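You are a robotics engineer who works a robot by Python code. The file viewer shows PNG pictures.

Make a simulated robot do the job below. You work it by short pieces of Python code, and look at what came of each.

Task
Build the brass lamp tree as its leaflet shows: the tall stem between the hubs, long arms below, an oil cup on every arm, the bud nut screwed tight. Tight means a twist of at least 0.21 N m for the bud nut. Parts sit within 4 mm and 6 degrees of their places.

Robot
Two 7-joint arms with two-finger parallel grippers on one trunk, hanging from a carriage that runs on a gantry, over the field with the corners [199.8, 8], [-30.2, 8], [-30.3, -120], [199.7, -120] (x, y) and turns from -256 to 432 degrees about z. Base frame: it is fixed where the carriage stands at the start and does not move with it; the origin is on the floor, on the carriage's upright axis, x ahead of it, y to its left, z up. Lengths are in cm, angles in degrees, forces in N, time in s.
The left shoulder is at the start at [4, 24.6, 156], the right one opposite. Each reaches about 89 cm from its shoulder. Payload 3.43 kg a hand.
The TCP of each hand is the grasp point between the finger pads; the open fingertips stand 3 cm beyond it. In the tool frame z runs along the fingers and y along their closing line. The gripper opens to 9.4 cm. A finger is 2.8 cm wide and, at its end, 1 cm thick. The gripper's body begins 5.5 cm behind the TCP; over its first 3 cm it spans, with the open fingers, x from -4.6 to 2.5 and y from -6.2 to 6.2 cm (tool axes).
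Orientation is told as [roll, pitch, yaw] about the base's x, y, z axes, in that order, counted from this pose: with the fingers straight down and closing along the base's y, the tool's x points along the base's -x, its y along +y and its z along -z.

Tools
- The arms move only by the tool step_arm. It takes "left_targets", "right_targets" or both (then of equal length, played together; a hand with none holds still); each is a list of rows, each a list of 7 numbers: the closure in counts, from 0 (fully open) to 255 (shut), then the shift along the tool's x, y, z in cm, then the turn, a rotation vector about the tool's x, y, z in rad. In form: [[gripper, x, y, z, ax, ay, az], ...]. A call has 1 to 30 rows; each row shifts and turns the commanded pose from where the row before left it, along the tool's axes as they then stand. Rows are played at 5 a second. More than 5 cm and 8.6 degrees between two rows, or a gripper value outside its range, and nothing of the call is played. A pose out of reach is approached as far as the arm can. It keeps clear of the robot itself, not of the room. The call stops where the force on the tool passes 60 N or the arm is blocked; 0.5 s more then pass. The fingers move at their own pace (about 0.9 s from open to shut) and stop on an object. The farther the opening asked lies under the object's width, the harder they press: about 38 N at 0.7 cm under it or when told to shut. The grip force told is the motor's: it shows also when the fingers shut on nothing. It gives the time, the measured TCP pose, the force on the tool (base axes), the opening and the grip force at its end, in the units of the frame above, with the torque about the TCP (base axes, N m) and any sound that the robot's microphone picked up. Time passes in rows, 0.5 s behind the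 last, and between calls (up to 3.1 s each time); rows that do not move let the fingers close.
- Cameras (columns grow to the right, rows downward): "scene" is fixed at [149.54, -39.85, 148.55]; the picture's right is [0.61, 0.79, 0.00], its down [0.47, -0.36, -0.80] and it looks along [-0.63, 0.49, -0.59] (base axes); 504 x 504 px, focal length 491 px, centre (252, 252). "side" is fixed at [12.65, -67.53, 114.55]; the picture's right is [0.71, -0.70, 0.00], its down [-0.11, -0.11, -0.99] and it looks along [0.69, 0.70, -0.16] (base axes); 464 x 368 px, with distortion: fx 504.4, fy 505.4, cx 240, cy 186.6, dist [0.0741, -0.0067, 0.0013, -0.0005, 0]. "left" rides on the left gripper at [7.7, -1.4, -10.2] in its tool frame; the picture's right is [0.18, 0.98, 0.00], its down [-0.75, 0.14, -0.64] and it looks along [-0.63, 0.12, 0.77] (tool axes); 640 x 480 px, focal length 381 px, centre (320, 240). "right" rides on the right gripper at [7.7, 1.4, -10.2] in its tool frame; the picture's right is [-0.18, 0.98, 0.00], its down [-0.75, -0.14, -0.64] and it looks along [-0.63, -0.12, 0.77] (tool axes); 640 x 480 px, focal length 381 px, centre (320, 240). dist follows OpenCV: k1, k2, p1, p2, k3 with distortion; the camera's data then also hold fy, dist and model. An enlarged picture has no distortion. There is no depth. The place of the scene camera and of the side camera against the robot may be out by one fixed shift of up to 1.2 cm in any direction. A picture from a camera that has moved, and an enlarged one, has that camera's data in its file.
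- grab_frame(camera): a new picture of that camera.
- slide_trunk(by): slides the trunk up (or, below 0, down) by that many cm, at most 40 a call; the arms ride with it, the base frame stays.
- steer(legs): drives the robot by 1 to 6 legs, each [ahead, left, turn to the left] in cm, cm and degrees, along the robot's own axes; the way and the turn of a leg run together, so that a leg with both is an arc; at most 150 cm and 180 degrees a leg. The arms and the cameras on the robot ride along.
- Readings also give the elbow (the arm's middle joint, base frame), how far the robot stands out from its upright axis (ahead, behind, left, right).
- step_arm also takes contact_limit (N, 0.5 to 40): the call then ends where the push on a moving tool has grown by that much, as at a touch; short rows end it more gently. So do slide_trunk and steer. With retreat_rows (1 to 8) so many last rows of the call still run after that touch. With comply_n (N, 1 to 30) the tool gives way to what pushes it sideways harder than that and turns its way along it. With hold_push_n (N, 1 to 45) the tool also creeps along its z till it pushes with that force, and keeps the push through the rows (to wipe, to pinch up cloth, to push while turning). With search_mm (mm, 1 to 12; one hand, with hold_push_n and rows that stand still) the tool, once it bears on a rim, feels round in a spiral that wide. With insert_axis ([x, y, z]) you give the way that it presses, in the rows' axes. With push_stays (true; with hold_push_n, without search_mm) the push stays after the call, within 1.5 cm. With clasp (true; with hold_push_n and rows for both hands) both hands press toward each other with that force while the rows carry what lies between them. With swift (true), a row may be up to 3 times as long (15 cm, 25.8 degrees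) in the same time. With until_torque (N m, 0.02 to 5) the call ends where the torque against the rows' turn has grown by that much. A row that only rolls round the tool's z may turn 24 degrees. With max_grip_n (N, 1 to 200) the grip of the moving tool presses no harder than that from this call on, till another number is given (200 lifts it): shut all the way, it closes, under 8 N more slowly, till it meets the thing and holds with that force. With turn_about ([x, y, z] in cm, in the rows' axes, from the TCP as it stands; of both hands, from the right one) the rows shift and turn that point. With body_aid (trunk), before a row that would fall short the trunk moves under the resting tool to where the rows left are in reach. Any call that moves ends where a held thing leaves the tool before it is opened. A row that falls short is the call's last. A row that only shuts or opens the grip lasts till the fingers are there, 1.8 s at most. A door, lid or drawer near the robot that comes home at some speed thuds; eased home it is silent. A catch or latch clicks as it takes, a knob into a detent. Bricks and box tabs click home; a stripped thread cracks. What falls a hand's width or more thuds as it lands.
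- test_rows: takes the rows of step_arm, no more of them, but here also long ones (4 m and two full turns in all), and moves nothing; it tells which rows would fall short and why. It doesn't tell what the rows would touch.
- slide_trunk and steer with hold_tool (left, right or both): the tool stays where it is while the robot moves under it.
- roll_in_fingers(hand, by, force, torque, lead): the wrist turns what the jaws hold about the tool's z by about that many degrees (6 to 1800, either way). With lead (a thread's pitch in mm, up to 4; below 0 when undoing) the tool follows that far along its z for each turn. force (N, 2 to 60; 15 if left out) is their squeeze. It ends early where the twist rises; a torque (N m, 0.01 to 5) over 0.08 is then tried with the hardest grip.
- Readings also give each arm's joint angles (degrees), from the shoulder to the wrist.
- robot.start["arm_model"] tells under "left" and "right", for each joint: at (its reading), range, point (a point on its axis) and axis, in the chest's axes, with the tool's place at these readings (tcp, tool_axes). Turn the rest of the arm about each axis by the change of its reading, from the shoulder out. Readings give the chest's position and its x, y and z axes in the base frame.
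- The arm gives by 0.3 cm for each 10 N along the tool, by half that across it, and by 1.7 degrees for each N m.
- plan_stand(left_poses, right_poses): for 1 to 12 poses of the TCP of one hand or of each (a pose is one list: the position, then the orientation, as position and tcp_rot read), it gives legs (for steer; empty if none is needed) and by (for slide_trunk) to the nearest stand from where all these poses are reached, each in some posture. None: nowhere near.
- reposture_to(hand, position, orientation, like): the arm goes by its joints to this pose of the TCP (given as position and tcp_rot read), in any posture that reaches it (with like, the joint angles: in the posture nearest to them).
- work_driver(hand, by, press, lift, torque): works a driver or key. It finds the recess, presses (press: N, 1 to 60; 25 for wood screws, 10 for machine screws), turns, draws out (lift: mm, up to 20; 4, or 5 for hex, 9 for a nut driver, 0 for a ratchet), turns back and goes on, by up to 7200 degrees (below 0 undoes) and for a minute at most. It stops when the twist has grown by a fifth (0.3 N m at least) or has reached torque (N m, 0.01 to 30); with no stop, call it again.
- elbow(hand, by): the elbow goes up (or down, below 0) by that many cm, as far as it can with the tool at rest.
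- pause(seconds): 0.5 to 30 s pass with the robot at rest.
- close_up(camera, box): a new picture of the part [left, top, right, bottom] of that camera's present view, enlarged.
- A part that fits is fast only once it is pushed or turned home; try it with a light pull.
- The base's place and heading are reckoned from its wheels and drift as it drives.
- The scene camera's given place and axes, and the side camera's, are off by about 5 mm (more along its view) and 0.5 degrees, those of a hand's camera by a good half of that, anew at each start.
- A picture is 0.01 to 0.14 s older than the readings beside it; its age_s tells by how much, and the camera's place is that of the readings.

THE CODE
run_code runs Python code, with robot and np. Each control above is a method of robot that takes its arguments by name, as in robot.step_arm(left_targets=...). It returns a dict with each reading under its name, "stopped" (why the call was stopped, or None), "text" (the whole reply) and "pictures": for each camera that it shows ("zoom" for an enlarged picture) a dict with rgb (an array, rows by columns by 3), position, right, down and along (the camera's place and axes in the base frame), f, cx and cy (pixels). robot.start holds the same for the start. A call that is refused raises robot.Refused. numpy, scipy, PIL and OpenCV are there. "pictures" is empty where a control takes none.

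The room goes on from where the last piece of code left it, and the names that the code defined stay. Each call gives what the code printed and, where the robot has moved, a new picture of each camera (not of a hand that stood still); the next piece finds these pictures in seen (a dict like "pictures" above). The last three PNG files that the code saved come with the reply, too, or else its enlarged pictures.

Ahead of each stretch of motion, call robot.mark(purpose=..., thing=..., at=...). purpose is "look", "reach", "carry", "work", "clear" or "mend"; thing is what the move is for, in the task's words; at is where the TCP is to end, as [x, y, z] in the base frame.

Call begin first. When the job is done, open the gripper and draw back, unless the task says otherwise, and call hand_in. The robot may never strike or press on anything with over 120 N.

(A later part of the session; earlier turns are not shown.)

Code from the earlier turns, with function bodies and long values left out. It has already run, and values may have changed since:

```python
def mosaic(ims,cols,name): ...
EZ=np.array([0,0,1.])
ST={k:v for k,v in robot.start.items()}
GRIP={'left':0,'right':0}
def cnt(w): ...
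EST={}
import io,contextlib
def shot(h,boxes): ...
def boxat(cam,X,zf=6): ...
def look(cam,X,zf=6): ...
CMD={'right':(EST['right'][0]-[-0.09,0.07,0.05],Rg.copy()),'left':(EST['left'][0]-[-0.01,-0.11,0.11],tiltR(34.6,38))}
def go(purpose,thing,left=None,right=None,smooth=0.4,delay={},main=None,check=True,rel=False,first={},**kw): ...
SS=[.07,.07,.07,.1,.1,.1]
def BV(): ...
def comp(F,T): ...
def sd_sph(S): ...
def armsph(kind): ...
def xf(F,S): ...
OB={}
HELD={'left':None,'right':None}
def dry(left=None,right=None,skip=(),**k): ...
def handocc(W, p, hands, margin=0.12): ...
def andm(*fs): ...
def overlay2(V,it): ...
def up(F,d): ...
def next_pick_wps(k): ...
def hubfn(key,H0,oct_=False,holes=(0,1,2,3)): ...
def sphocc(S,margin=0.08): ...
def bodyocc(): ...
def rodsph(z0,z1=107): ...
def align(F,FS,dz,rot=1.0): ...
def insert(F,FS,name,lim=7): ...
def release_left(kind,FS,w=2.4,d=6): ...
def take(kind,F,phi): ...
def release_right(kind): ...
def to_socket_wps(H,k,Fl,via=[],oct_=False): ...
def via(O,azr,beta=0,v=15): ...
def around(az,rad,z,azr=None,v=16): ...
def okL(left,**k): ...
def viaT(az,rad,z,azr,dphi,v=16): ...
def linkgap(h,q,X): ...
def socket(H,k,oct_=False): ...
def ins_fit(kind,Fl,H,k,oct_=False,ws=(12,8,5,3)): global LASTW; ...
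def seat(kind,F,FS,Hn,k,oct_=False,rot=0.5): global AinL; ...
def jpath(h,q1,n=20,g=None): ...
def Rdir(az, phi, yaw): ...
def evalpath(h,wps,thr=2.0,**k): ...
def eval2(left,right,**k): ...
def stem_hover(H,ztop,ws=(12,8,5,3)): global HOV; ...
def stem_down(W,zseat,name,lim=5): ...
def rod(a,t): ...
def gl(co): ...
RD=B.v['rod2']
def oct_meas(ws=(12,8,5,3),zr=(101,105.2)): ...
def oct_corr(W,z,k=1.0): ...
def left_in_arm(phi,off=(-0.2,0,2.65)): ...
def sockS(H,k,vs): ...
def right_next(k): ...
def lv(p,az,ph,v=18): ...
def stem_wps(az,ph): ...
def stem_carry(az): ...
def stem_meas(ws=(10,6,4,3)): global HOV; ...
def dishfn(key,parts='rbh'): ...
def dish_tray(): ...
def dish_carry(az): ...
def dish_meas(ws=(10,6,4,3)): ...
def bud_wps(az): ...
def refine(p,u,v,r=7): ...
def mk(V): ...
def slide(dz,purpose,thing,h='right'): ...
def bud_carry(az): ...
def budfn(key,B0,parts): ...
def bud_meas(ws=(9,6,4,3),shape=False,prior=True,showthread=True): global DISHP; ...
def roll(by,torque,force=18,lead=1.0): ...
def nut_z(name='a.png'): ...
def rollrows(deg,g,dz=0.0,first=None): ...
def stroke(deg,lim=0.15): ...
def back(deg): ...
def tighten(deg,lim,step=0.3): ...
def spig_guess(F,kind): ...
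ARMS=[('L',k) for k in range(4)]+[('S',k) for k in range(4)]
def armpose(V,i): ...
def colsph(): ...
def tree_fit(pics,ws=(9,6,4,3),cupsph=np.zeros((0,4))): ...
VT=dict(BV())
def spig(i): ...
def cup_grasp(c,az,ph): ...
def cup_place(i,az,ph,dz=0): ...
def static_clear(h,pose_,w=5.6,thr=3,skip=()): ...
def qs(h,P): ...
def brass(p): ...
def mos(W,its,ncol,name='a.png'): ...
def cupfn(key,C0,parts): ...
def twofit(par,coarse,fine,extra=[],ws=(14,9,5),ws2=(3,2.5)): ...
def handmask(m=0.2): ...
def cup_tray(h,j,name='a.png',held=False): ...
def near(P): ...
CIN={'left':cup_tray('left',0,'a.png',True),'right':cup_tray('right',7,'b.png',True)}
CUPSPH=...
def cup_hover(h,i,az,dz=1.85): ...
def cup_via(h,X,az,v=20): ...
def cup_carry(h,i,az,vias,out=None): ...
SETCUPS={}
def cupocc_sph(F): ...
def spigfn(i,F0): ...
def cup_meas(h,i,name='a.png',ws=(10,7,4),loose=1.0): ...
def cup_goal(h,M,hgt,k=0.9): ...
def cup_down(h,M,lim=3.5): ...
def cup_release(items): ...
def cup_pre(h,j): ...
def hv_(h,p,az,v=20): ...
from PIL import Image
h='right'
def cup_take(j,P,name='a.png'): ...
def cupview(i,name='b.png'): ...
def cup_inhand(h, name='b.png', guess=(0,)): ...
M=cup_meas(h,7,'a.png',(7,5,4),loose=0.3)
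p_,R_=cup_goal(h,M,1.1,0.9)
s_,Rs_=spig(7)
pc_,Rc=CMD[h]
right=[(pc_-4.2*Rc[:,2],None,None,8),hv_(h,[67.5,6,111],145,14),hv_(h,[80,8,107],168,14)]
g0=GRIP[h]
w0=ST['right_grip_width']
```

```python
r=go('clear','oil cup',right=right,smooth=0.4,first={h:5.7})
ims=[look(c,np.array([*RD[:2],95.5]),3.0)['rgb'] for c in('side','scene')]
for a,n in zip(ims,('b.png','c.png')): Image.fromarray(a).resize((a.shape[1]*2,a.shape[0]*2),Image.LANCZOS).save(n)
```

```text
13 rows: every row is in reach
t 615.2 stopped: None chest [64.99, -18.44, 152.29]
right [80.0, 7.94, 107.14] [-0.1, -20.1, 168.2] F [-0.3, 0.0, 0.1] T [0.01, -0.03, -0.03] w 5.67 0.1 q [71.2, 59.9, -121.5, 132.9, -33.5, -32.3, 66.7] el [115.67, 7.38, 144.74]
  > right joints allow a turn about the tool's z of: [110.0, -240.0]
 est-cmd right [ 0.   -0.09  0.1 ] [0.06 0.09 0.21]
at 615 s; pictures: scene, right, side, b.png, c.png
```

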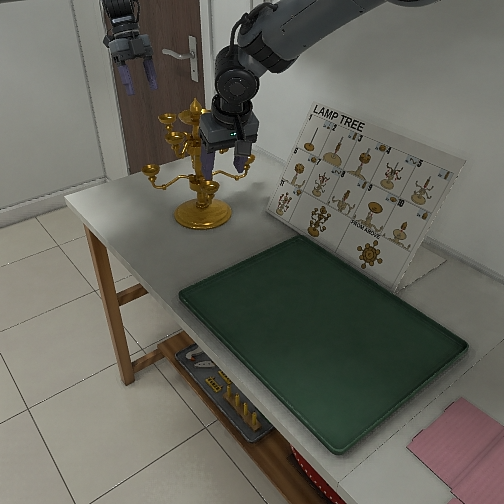

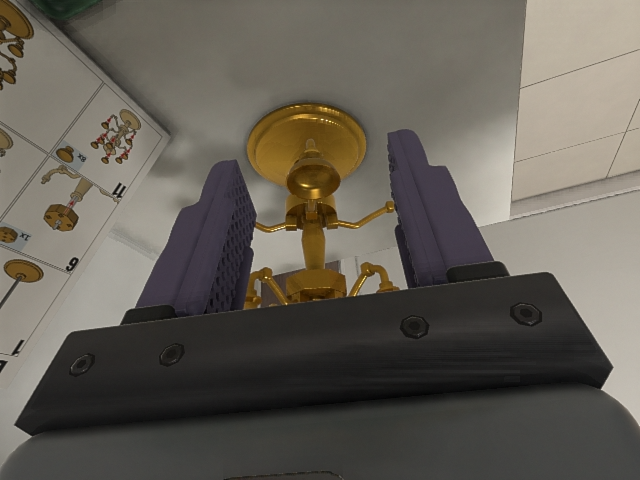

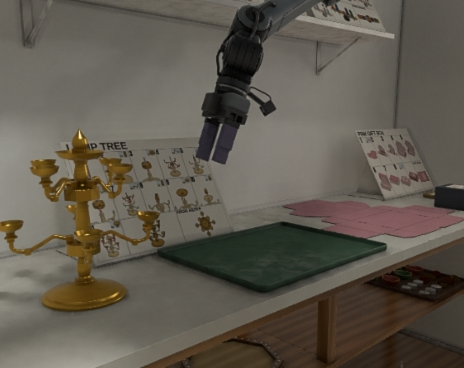

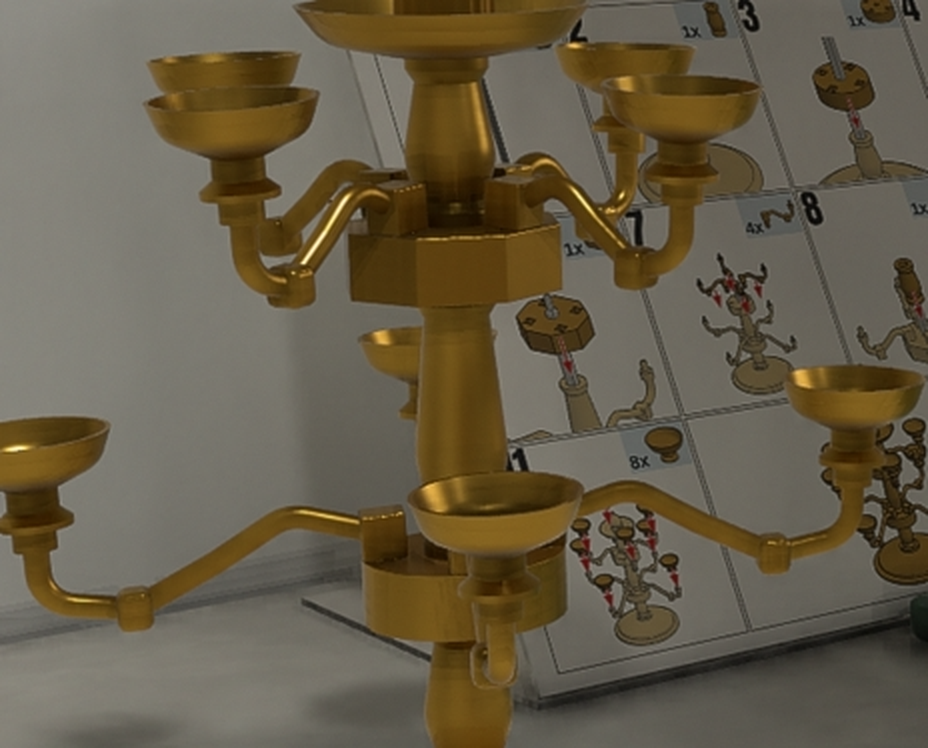

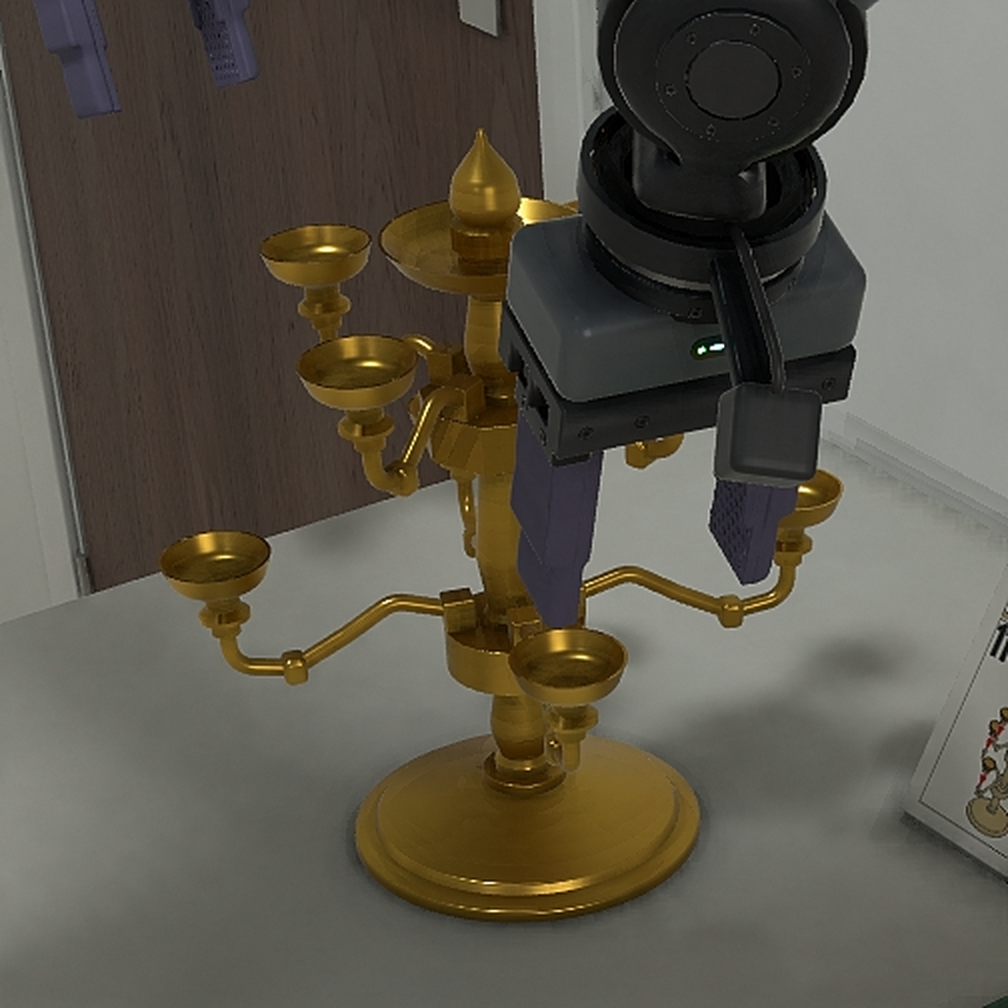

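```python
hocc=andm(handocc(None,None,[('left',EST['left'],ST['left_grip_width']),('right',EST['right'],ST['right_grip_width'])],0.15),bodyocc())
ims=[]
for i in range(8):
    s,Rs=spig(i);F0=armpose(VT,i);tl=np.degrees(np.cross(EZ,Rs[:,2]))[:2]
    oth=np.concatenate([colsph()]+[xf(armpose(VT,j),armsph(ARMS[j][0])) for j in range(8) if j!=i]+[cupocc_sph(F) for j,F in SETCUPS.items() if j!=i])
    oc=andm(hocc,sphocc(oth,0.12));cs_=cupocc_sph((s,Rs));bowl=sphocc(np.r_[cs_[:20],cs_[-2:-1]],0.0)
    ofoot=andm(oc,lambda uv,X,t,s=s,Rs=Rs,bowl=bowl:bowl(uv,X,t)|((X-s)@Rs[:,2]>1.5))
    ps=[look(c,s+[0,0,1.2],6) for c in('side','scene')]
    its=[(q,cupfn('c',s,'OsBw'),ofoot) for q in ps]
    try:
        with contextlib.redirect_stdout(io.StringIO()): W=twofit({'c':([*s,*tl],[.3,.3,.3,3,3])},its,its,[],(6,4),(3,2.5))
        e=W['c'][:3]-s;print(i,ARMS[i],'foot - collar',e.round(2),'tilt from upright %.1f'%np.linalg.norm(W['c'][3:5]),'vs spigot',(W['c'][3:5]-tl).round(1))
        for it in its:
            a=overlay2(W,it);H,Wd=a.shape[:2];ims.append(a[H//2-120:H//2+120,Wd//2-120:Wd//2+120])
    except Exception as ex_: print(i,'fit failed',ex_)
Image.fromarray(np.concatenate([np.concatenate(ims[0::2],1),np.concatenate(ims[1::2],1)],0)).save('a.png')
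z=robot.close_up(camera='scene',box=[270,180,410,300])['pictures']['zoom']['rgb'];Image.fromarray(z).resize((z.shape[1]*2,z.shape[0]*2),Image.LANCZOS).save('b.png')
z=robot.close_up(camera='side',box=[0,115,200,320])['pictures']['zoom']['rgb'];Image.fromarray(z).resize((z.shape[1]*2,z.shape[0]*2),Image.LANCZOS).save('c.png')
```

```text
0 ('L', 0) foot - collar [ 0.04  0.09 -0.04] tilt from upright 2.7 vs spigot [0.4 0.2]
1 ('L', 1) foot - collar [ 0.05 -0.03  0.14] tilt from upright 6.4 vs spigot [-3.9 -2.4]
2 ('L', 2) foot - collar [-0.   -0.03 -0.05] tilt from upright 1.9 vs spigot [-0.4  0.7]
3 ('L', 3) foot - collar [ 0.1  -0.02 -0.03] tilt from upright 2.0 vs spigot [-0.7  0.2]
4 ('S', 0) foot - collar [ 0.09  0.25 -0.03] tilt from upright 2.2 vs spigot [ 0.7 -1.1]
5 ('S', 1) foot - collar [-0.01  0.18  0.01] tilt from upright 3.5 vs spigot [-0.5  0.4]
6 ('S', 2) foot - collar [ 0.04 -0.   -0.02] tilt from upright 3.3 vs spigot [1.3 1. ]
7 ('S', 3) foot - collar [-0.02 -0.02 -0.03] tilt from upright 2.9 vs spigot [-0.1 -0.8]
at 615 s; pictures: a.png, b.png, c.png
```

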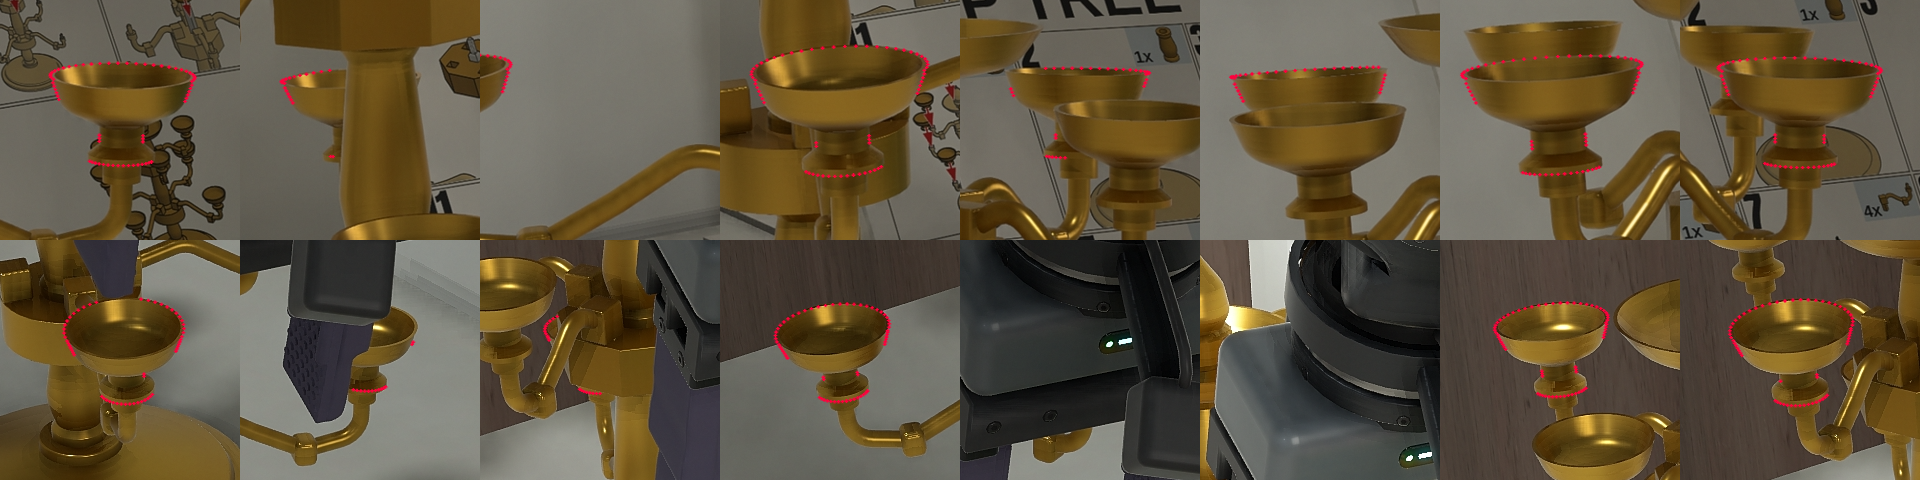

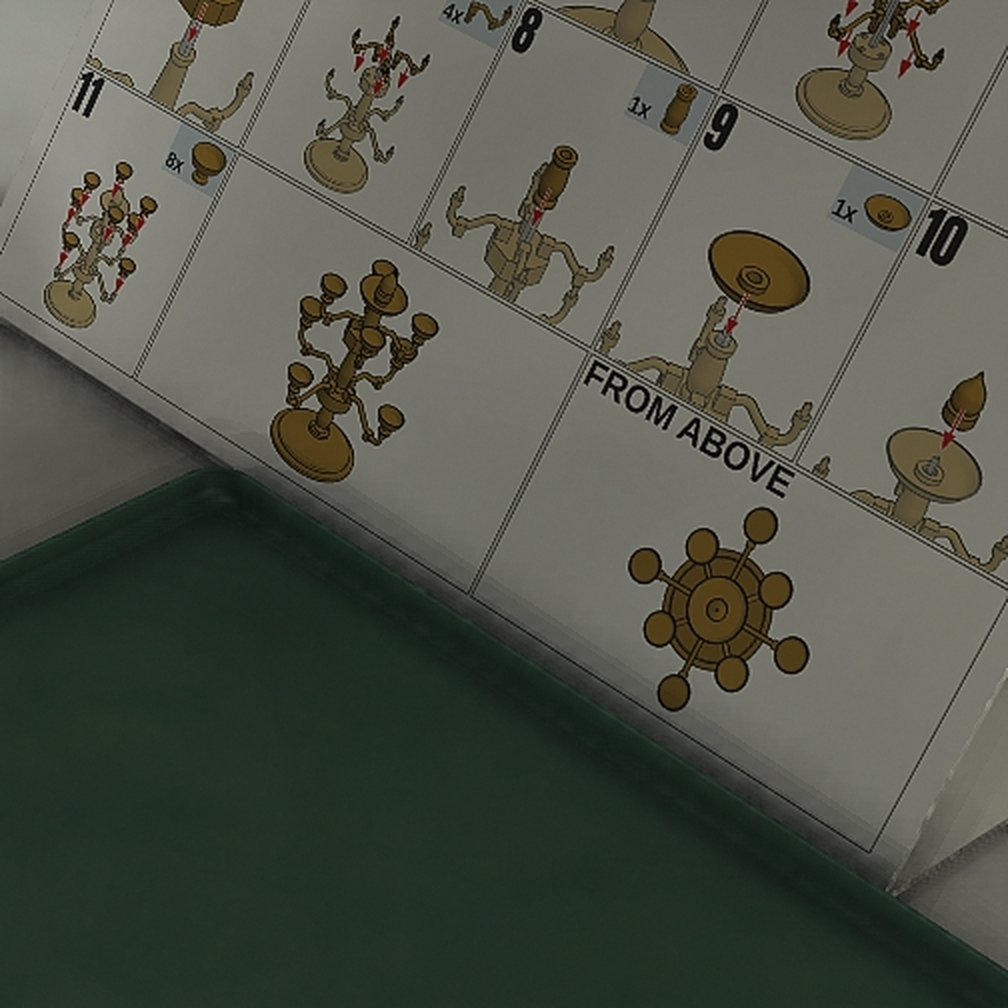

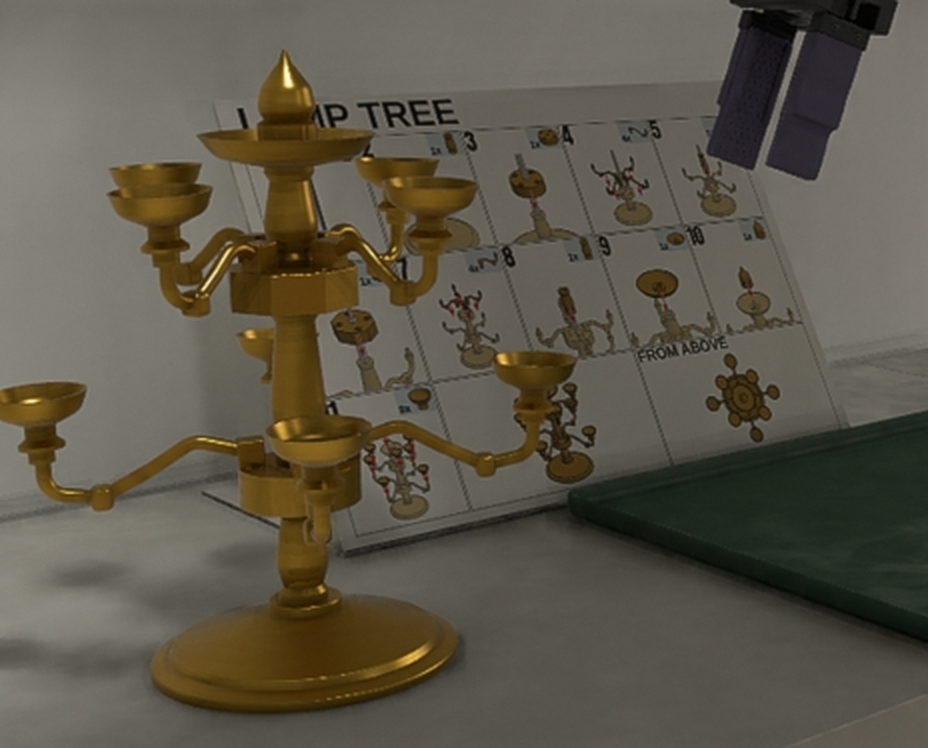

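```python
i=1;s,Rs=spig(i);tl=np.degrees(np.cross(EZ,Rs[:,2]))[:2]
oth=np.concatenate([colsph()]+[xf(armpose(VT,j),armsph(ARMS[j][0])) for j in range(8) if j!=i]+[cupocc_sph(F) for j,F in SETCUPS.items() if j!=i])
pl,=shot('left',[boxat('left',s+[0,0,1.2],6)]);ps=[look(c,s+[0,0,1.2],6) for c in('side','scene')]
mosaic([q['rgb'] for q in [pl]+ps],3,'b.png')
V=dict(BV());V[pl['key']]=np.zeros(6);V['c']=np.r_[s,tl];F0=armpose(VT,i);V['sp']=np.zeros(3)
its=[(q,cupfn('c',s,'oBsw'),sphocc(oth,0.05)) for q in [pl]+ps]
mos(V,its,3,'a.png');print(s,tl)
```

```text
[60.95 27.97 91.98] [-2.33  1.05]
at 615 s; pictures: b.png, a.png
```

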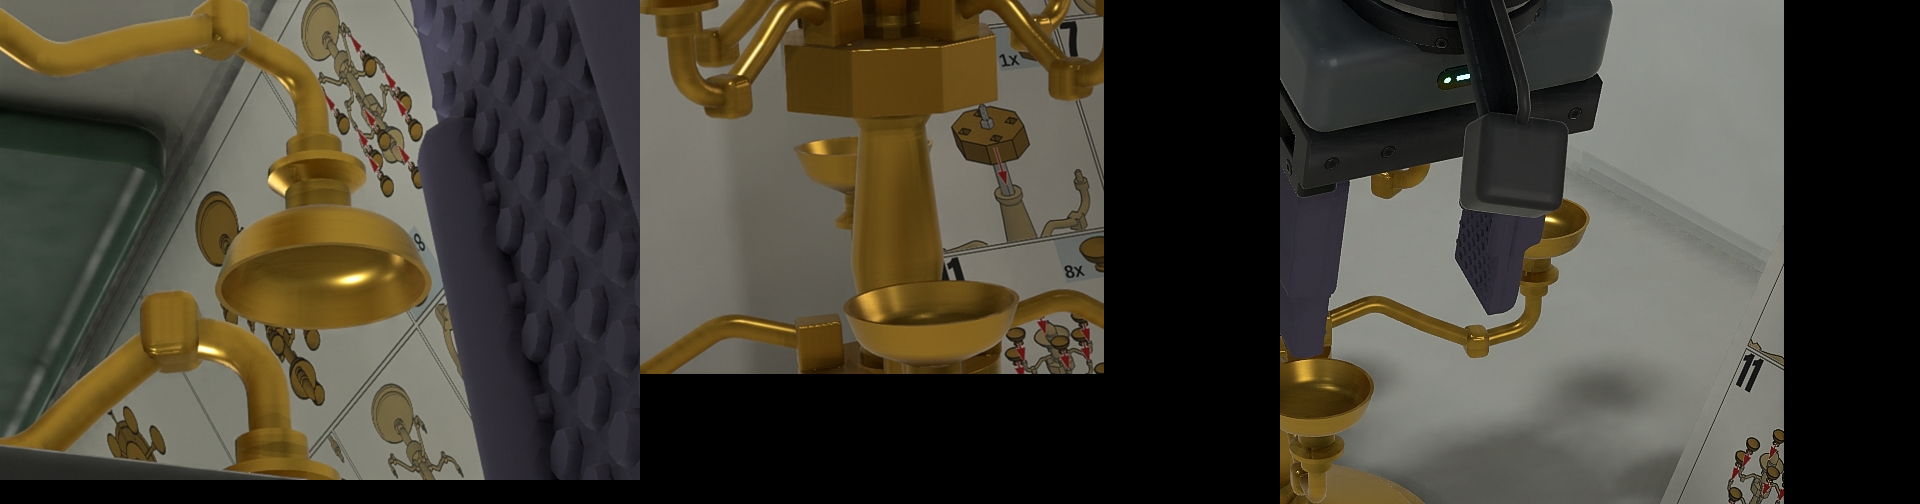

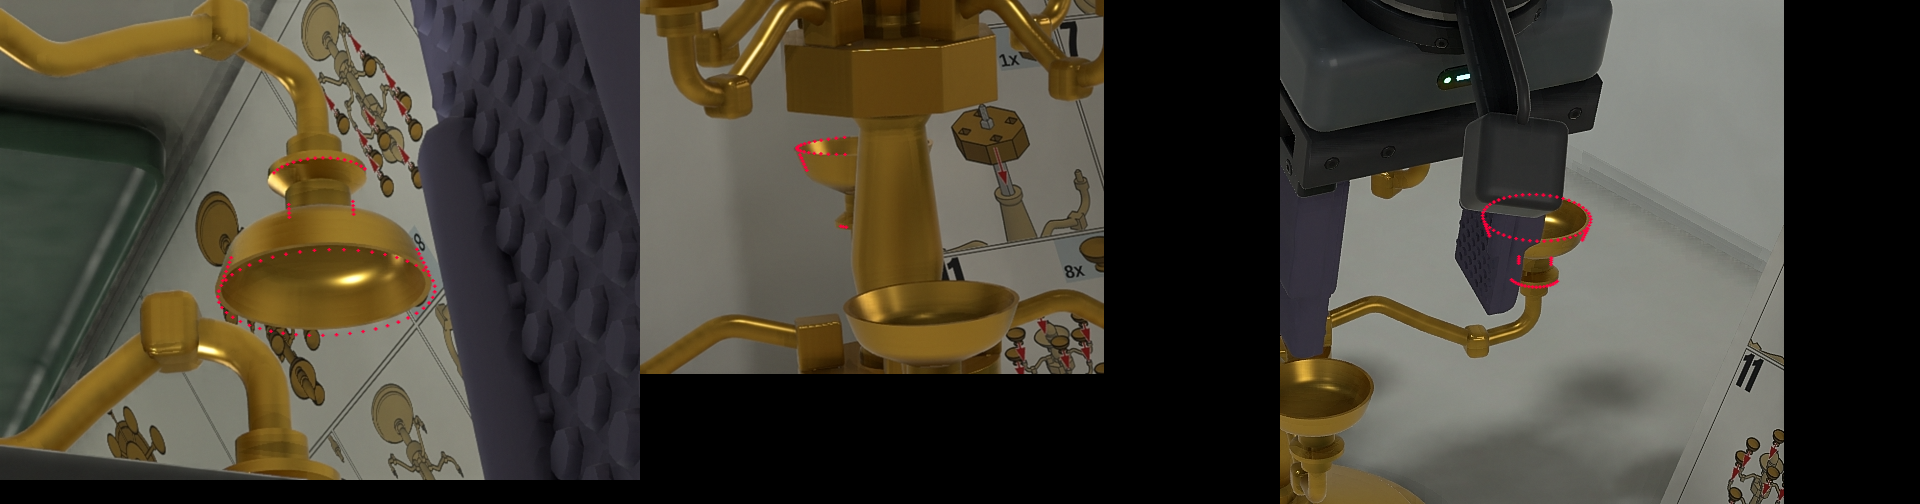

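```python
k=pl['key'];cs_=cupocc_sph((s,Rs));bowl=sphocc(np.r_[cs_[:20],cs_[-2:-1]],0.0)
oc=andm(hocc,sphocc(oth,0.12));ofoot=andm(oc,lambda uv,X,t:bowl(uv,X,t)|((X-s)@Rs[:,2]>1.5))
ofl=lambda uv,X,t:bowl(uv,X,t)|((X-s)@Rs[:,2]>1.5)
its=[(pl,cupfn('c',s,'OsBw'),ofl)]+[(q,cupfn('c',s,'OsBw'),ofoot) for q in ps]
W=twofit({k:(np.zeros(6),SS),'c':([*s,*tl],[.2,.2,.2,4,4])},its,its,[],(9,6,4),(3,2.5));mos(W,its,3,'a.png')
print('foot - collar',(W['c'][:3]-s).round(2),'tilt',np.linalg.norm(W['c'][3:5]).round(1))
```

```text
edges n/rms px: [(59, 0.71), (21, 0.62), (11, 0.49)]
  L198 [ 0.04  0.05  0.03  0.06 -0.04  0.04] [0.06 0.05 0.05 0.09 0.08 0.08]
  c [60.88 27.98 91.95 -1.67  0.62] [0.02 0.02 0.01 0.25 0.36]
foot - collar [-0.07  0.   -0.03] tilt 1.8
at 615 s; pictures: a.png
```

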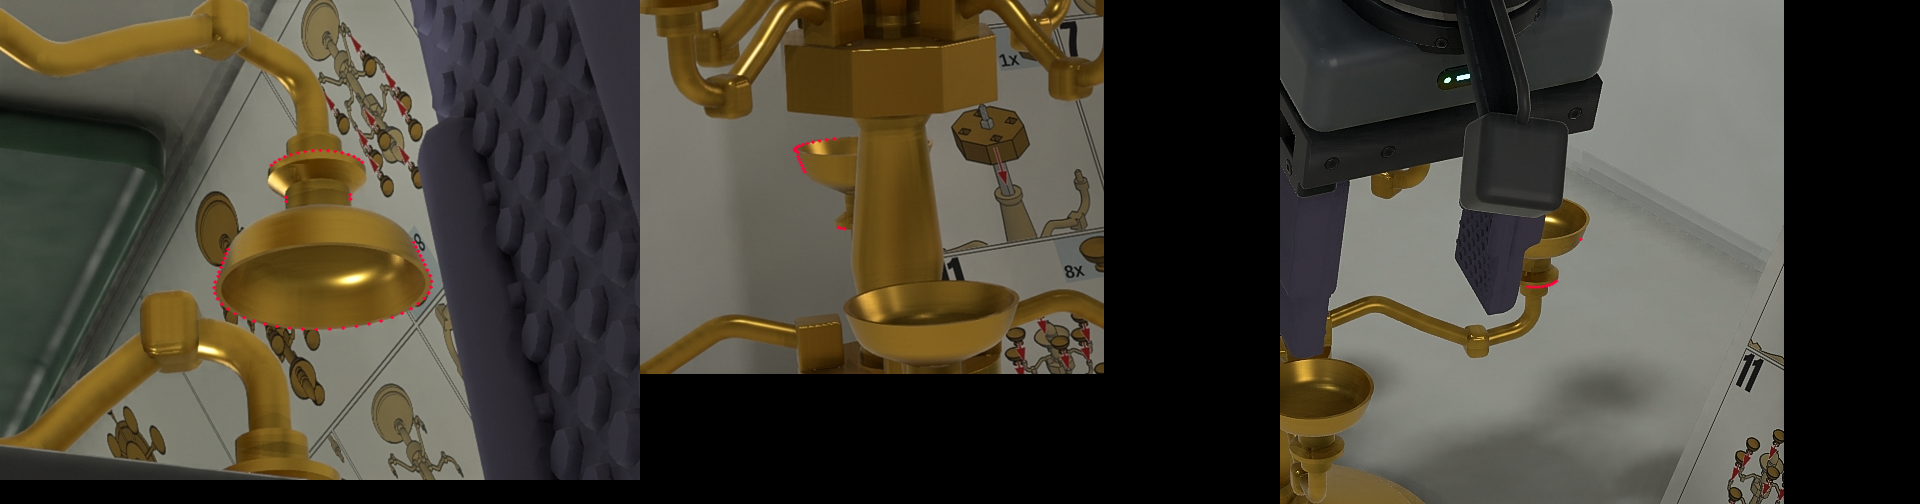

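Request:
hand_in()

```text
Handed in.
```

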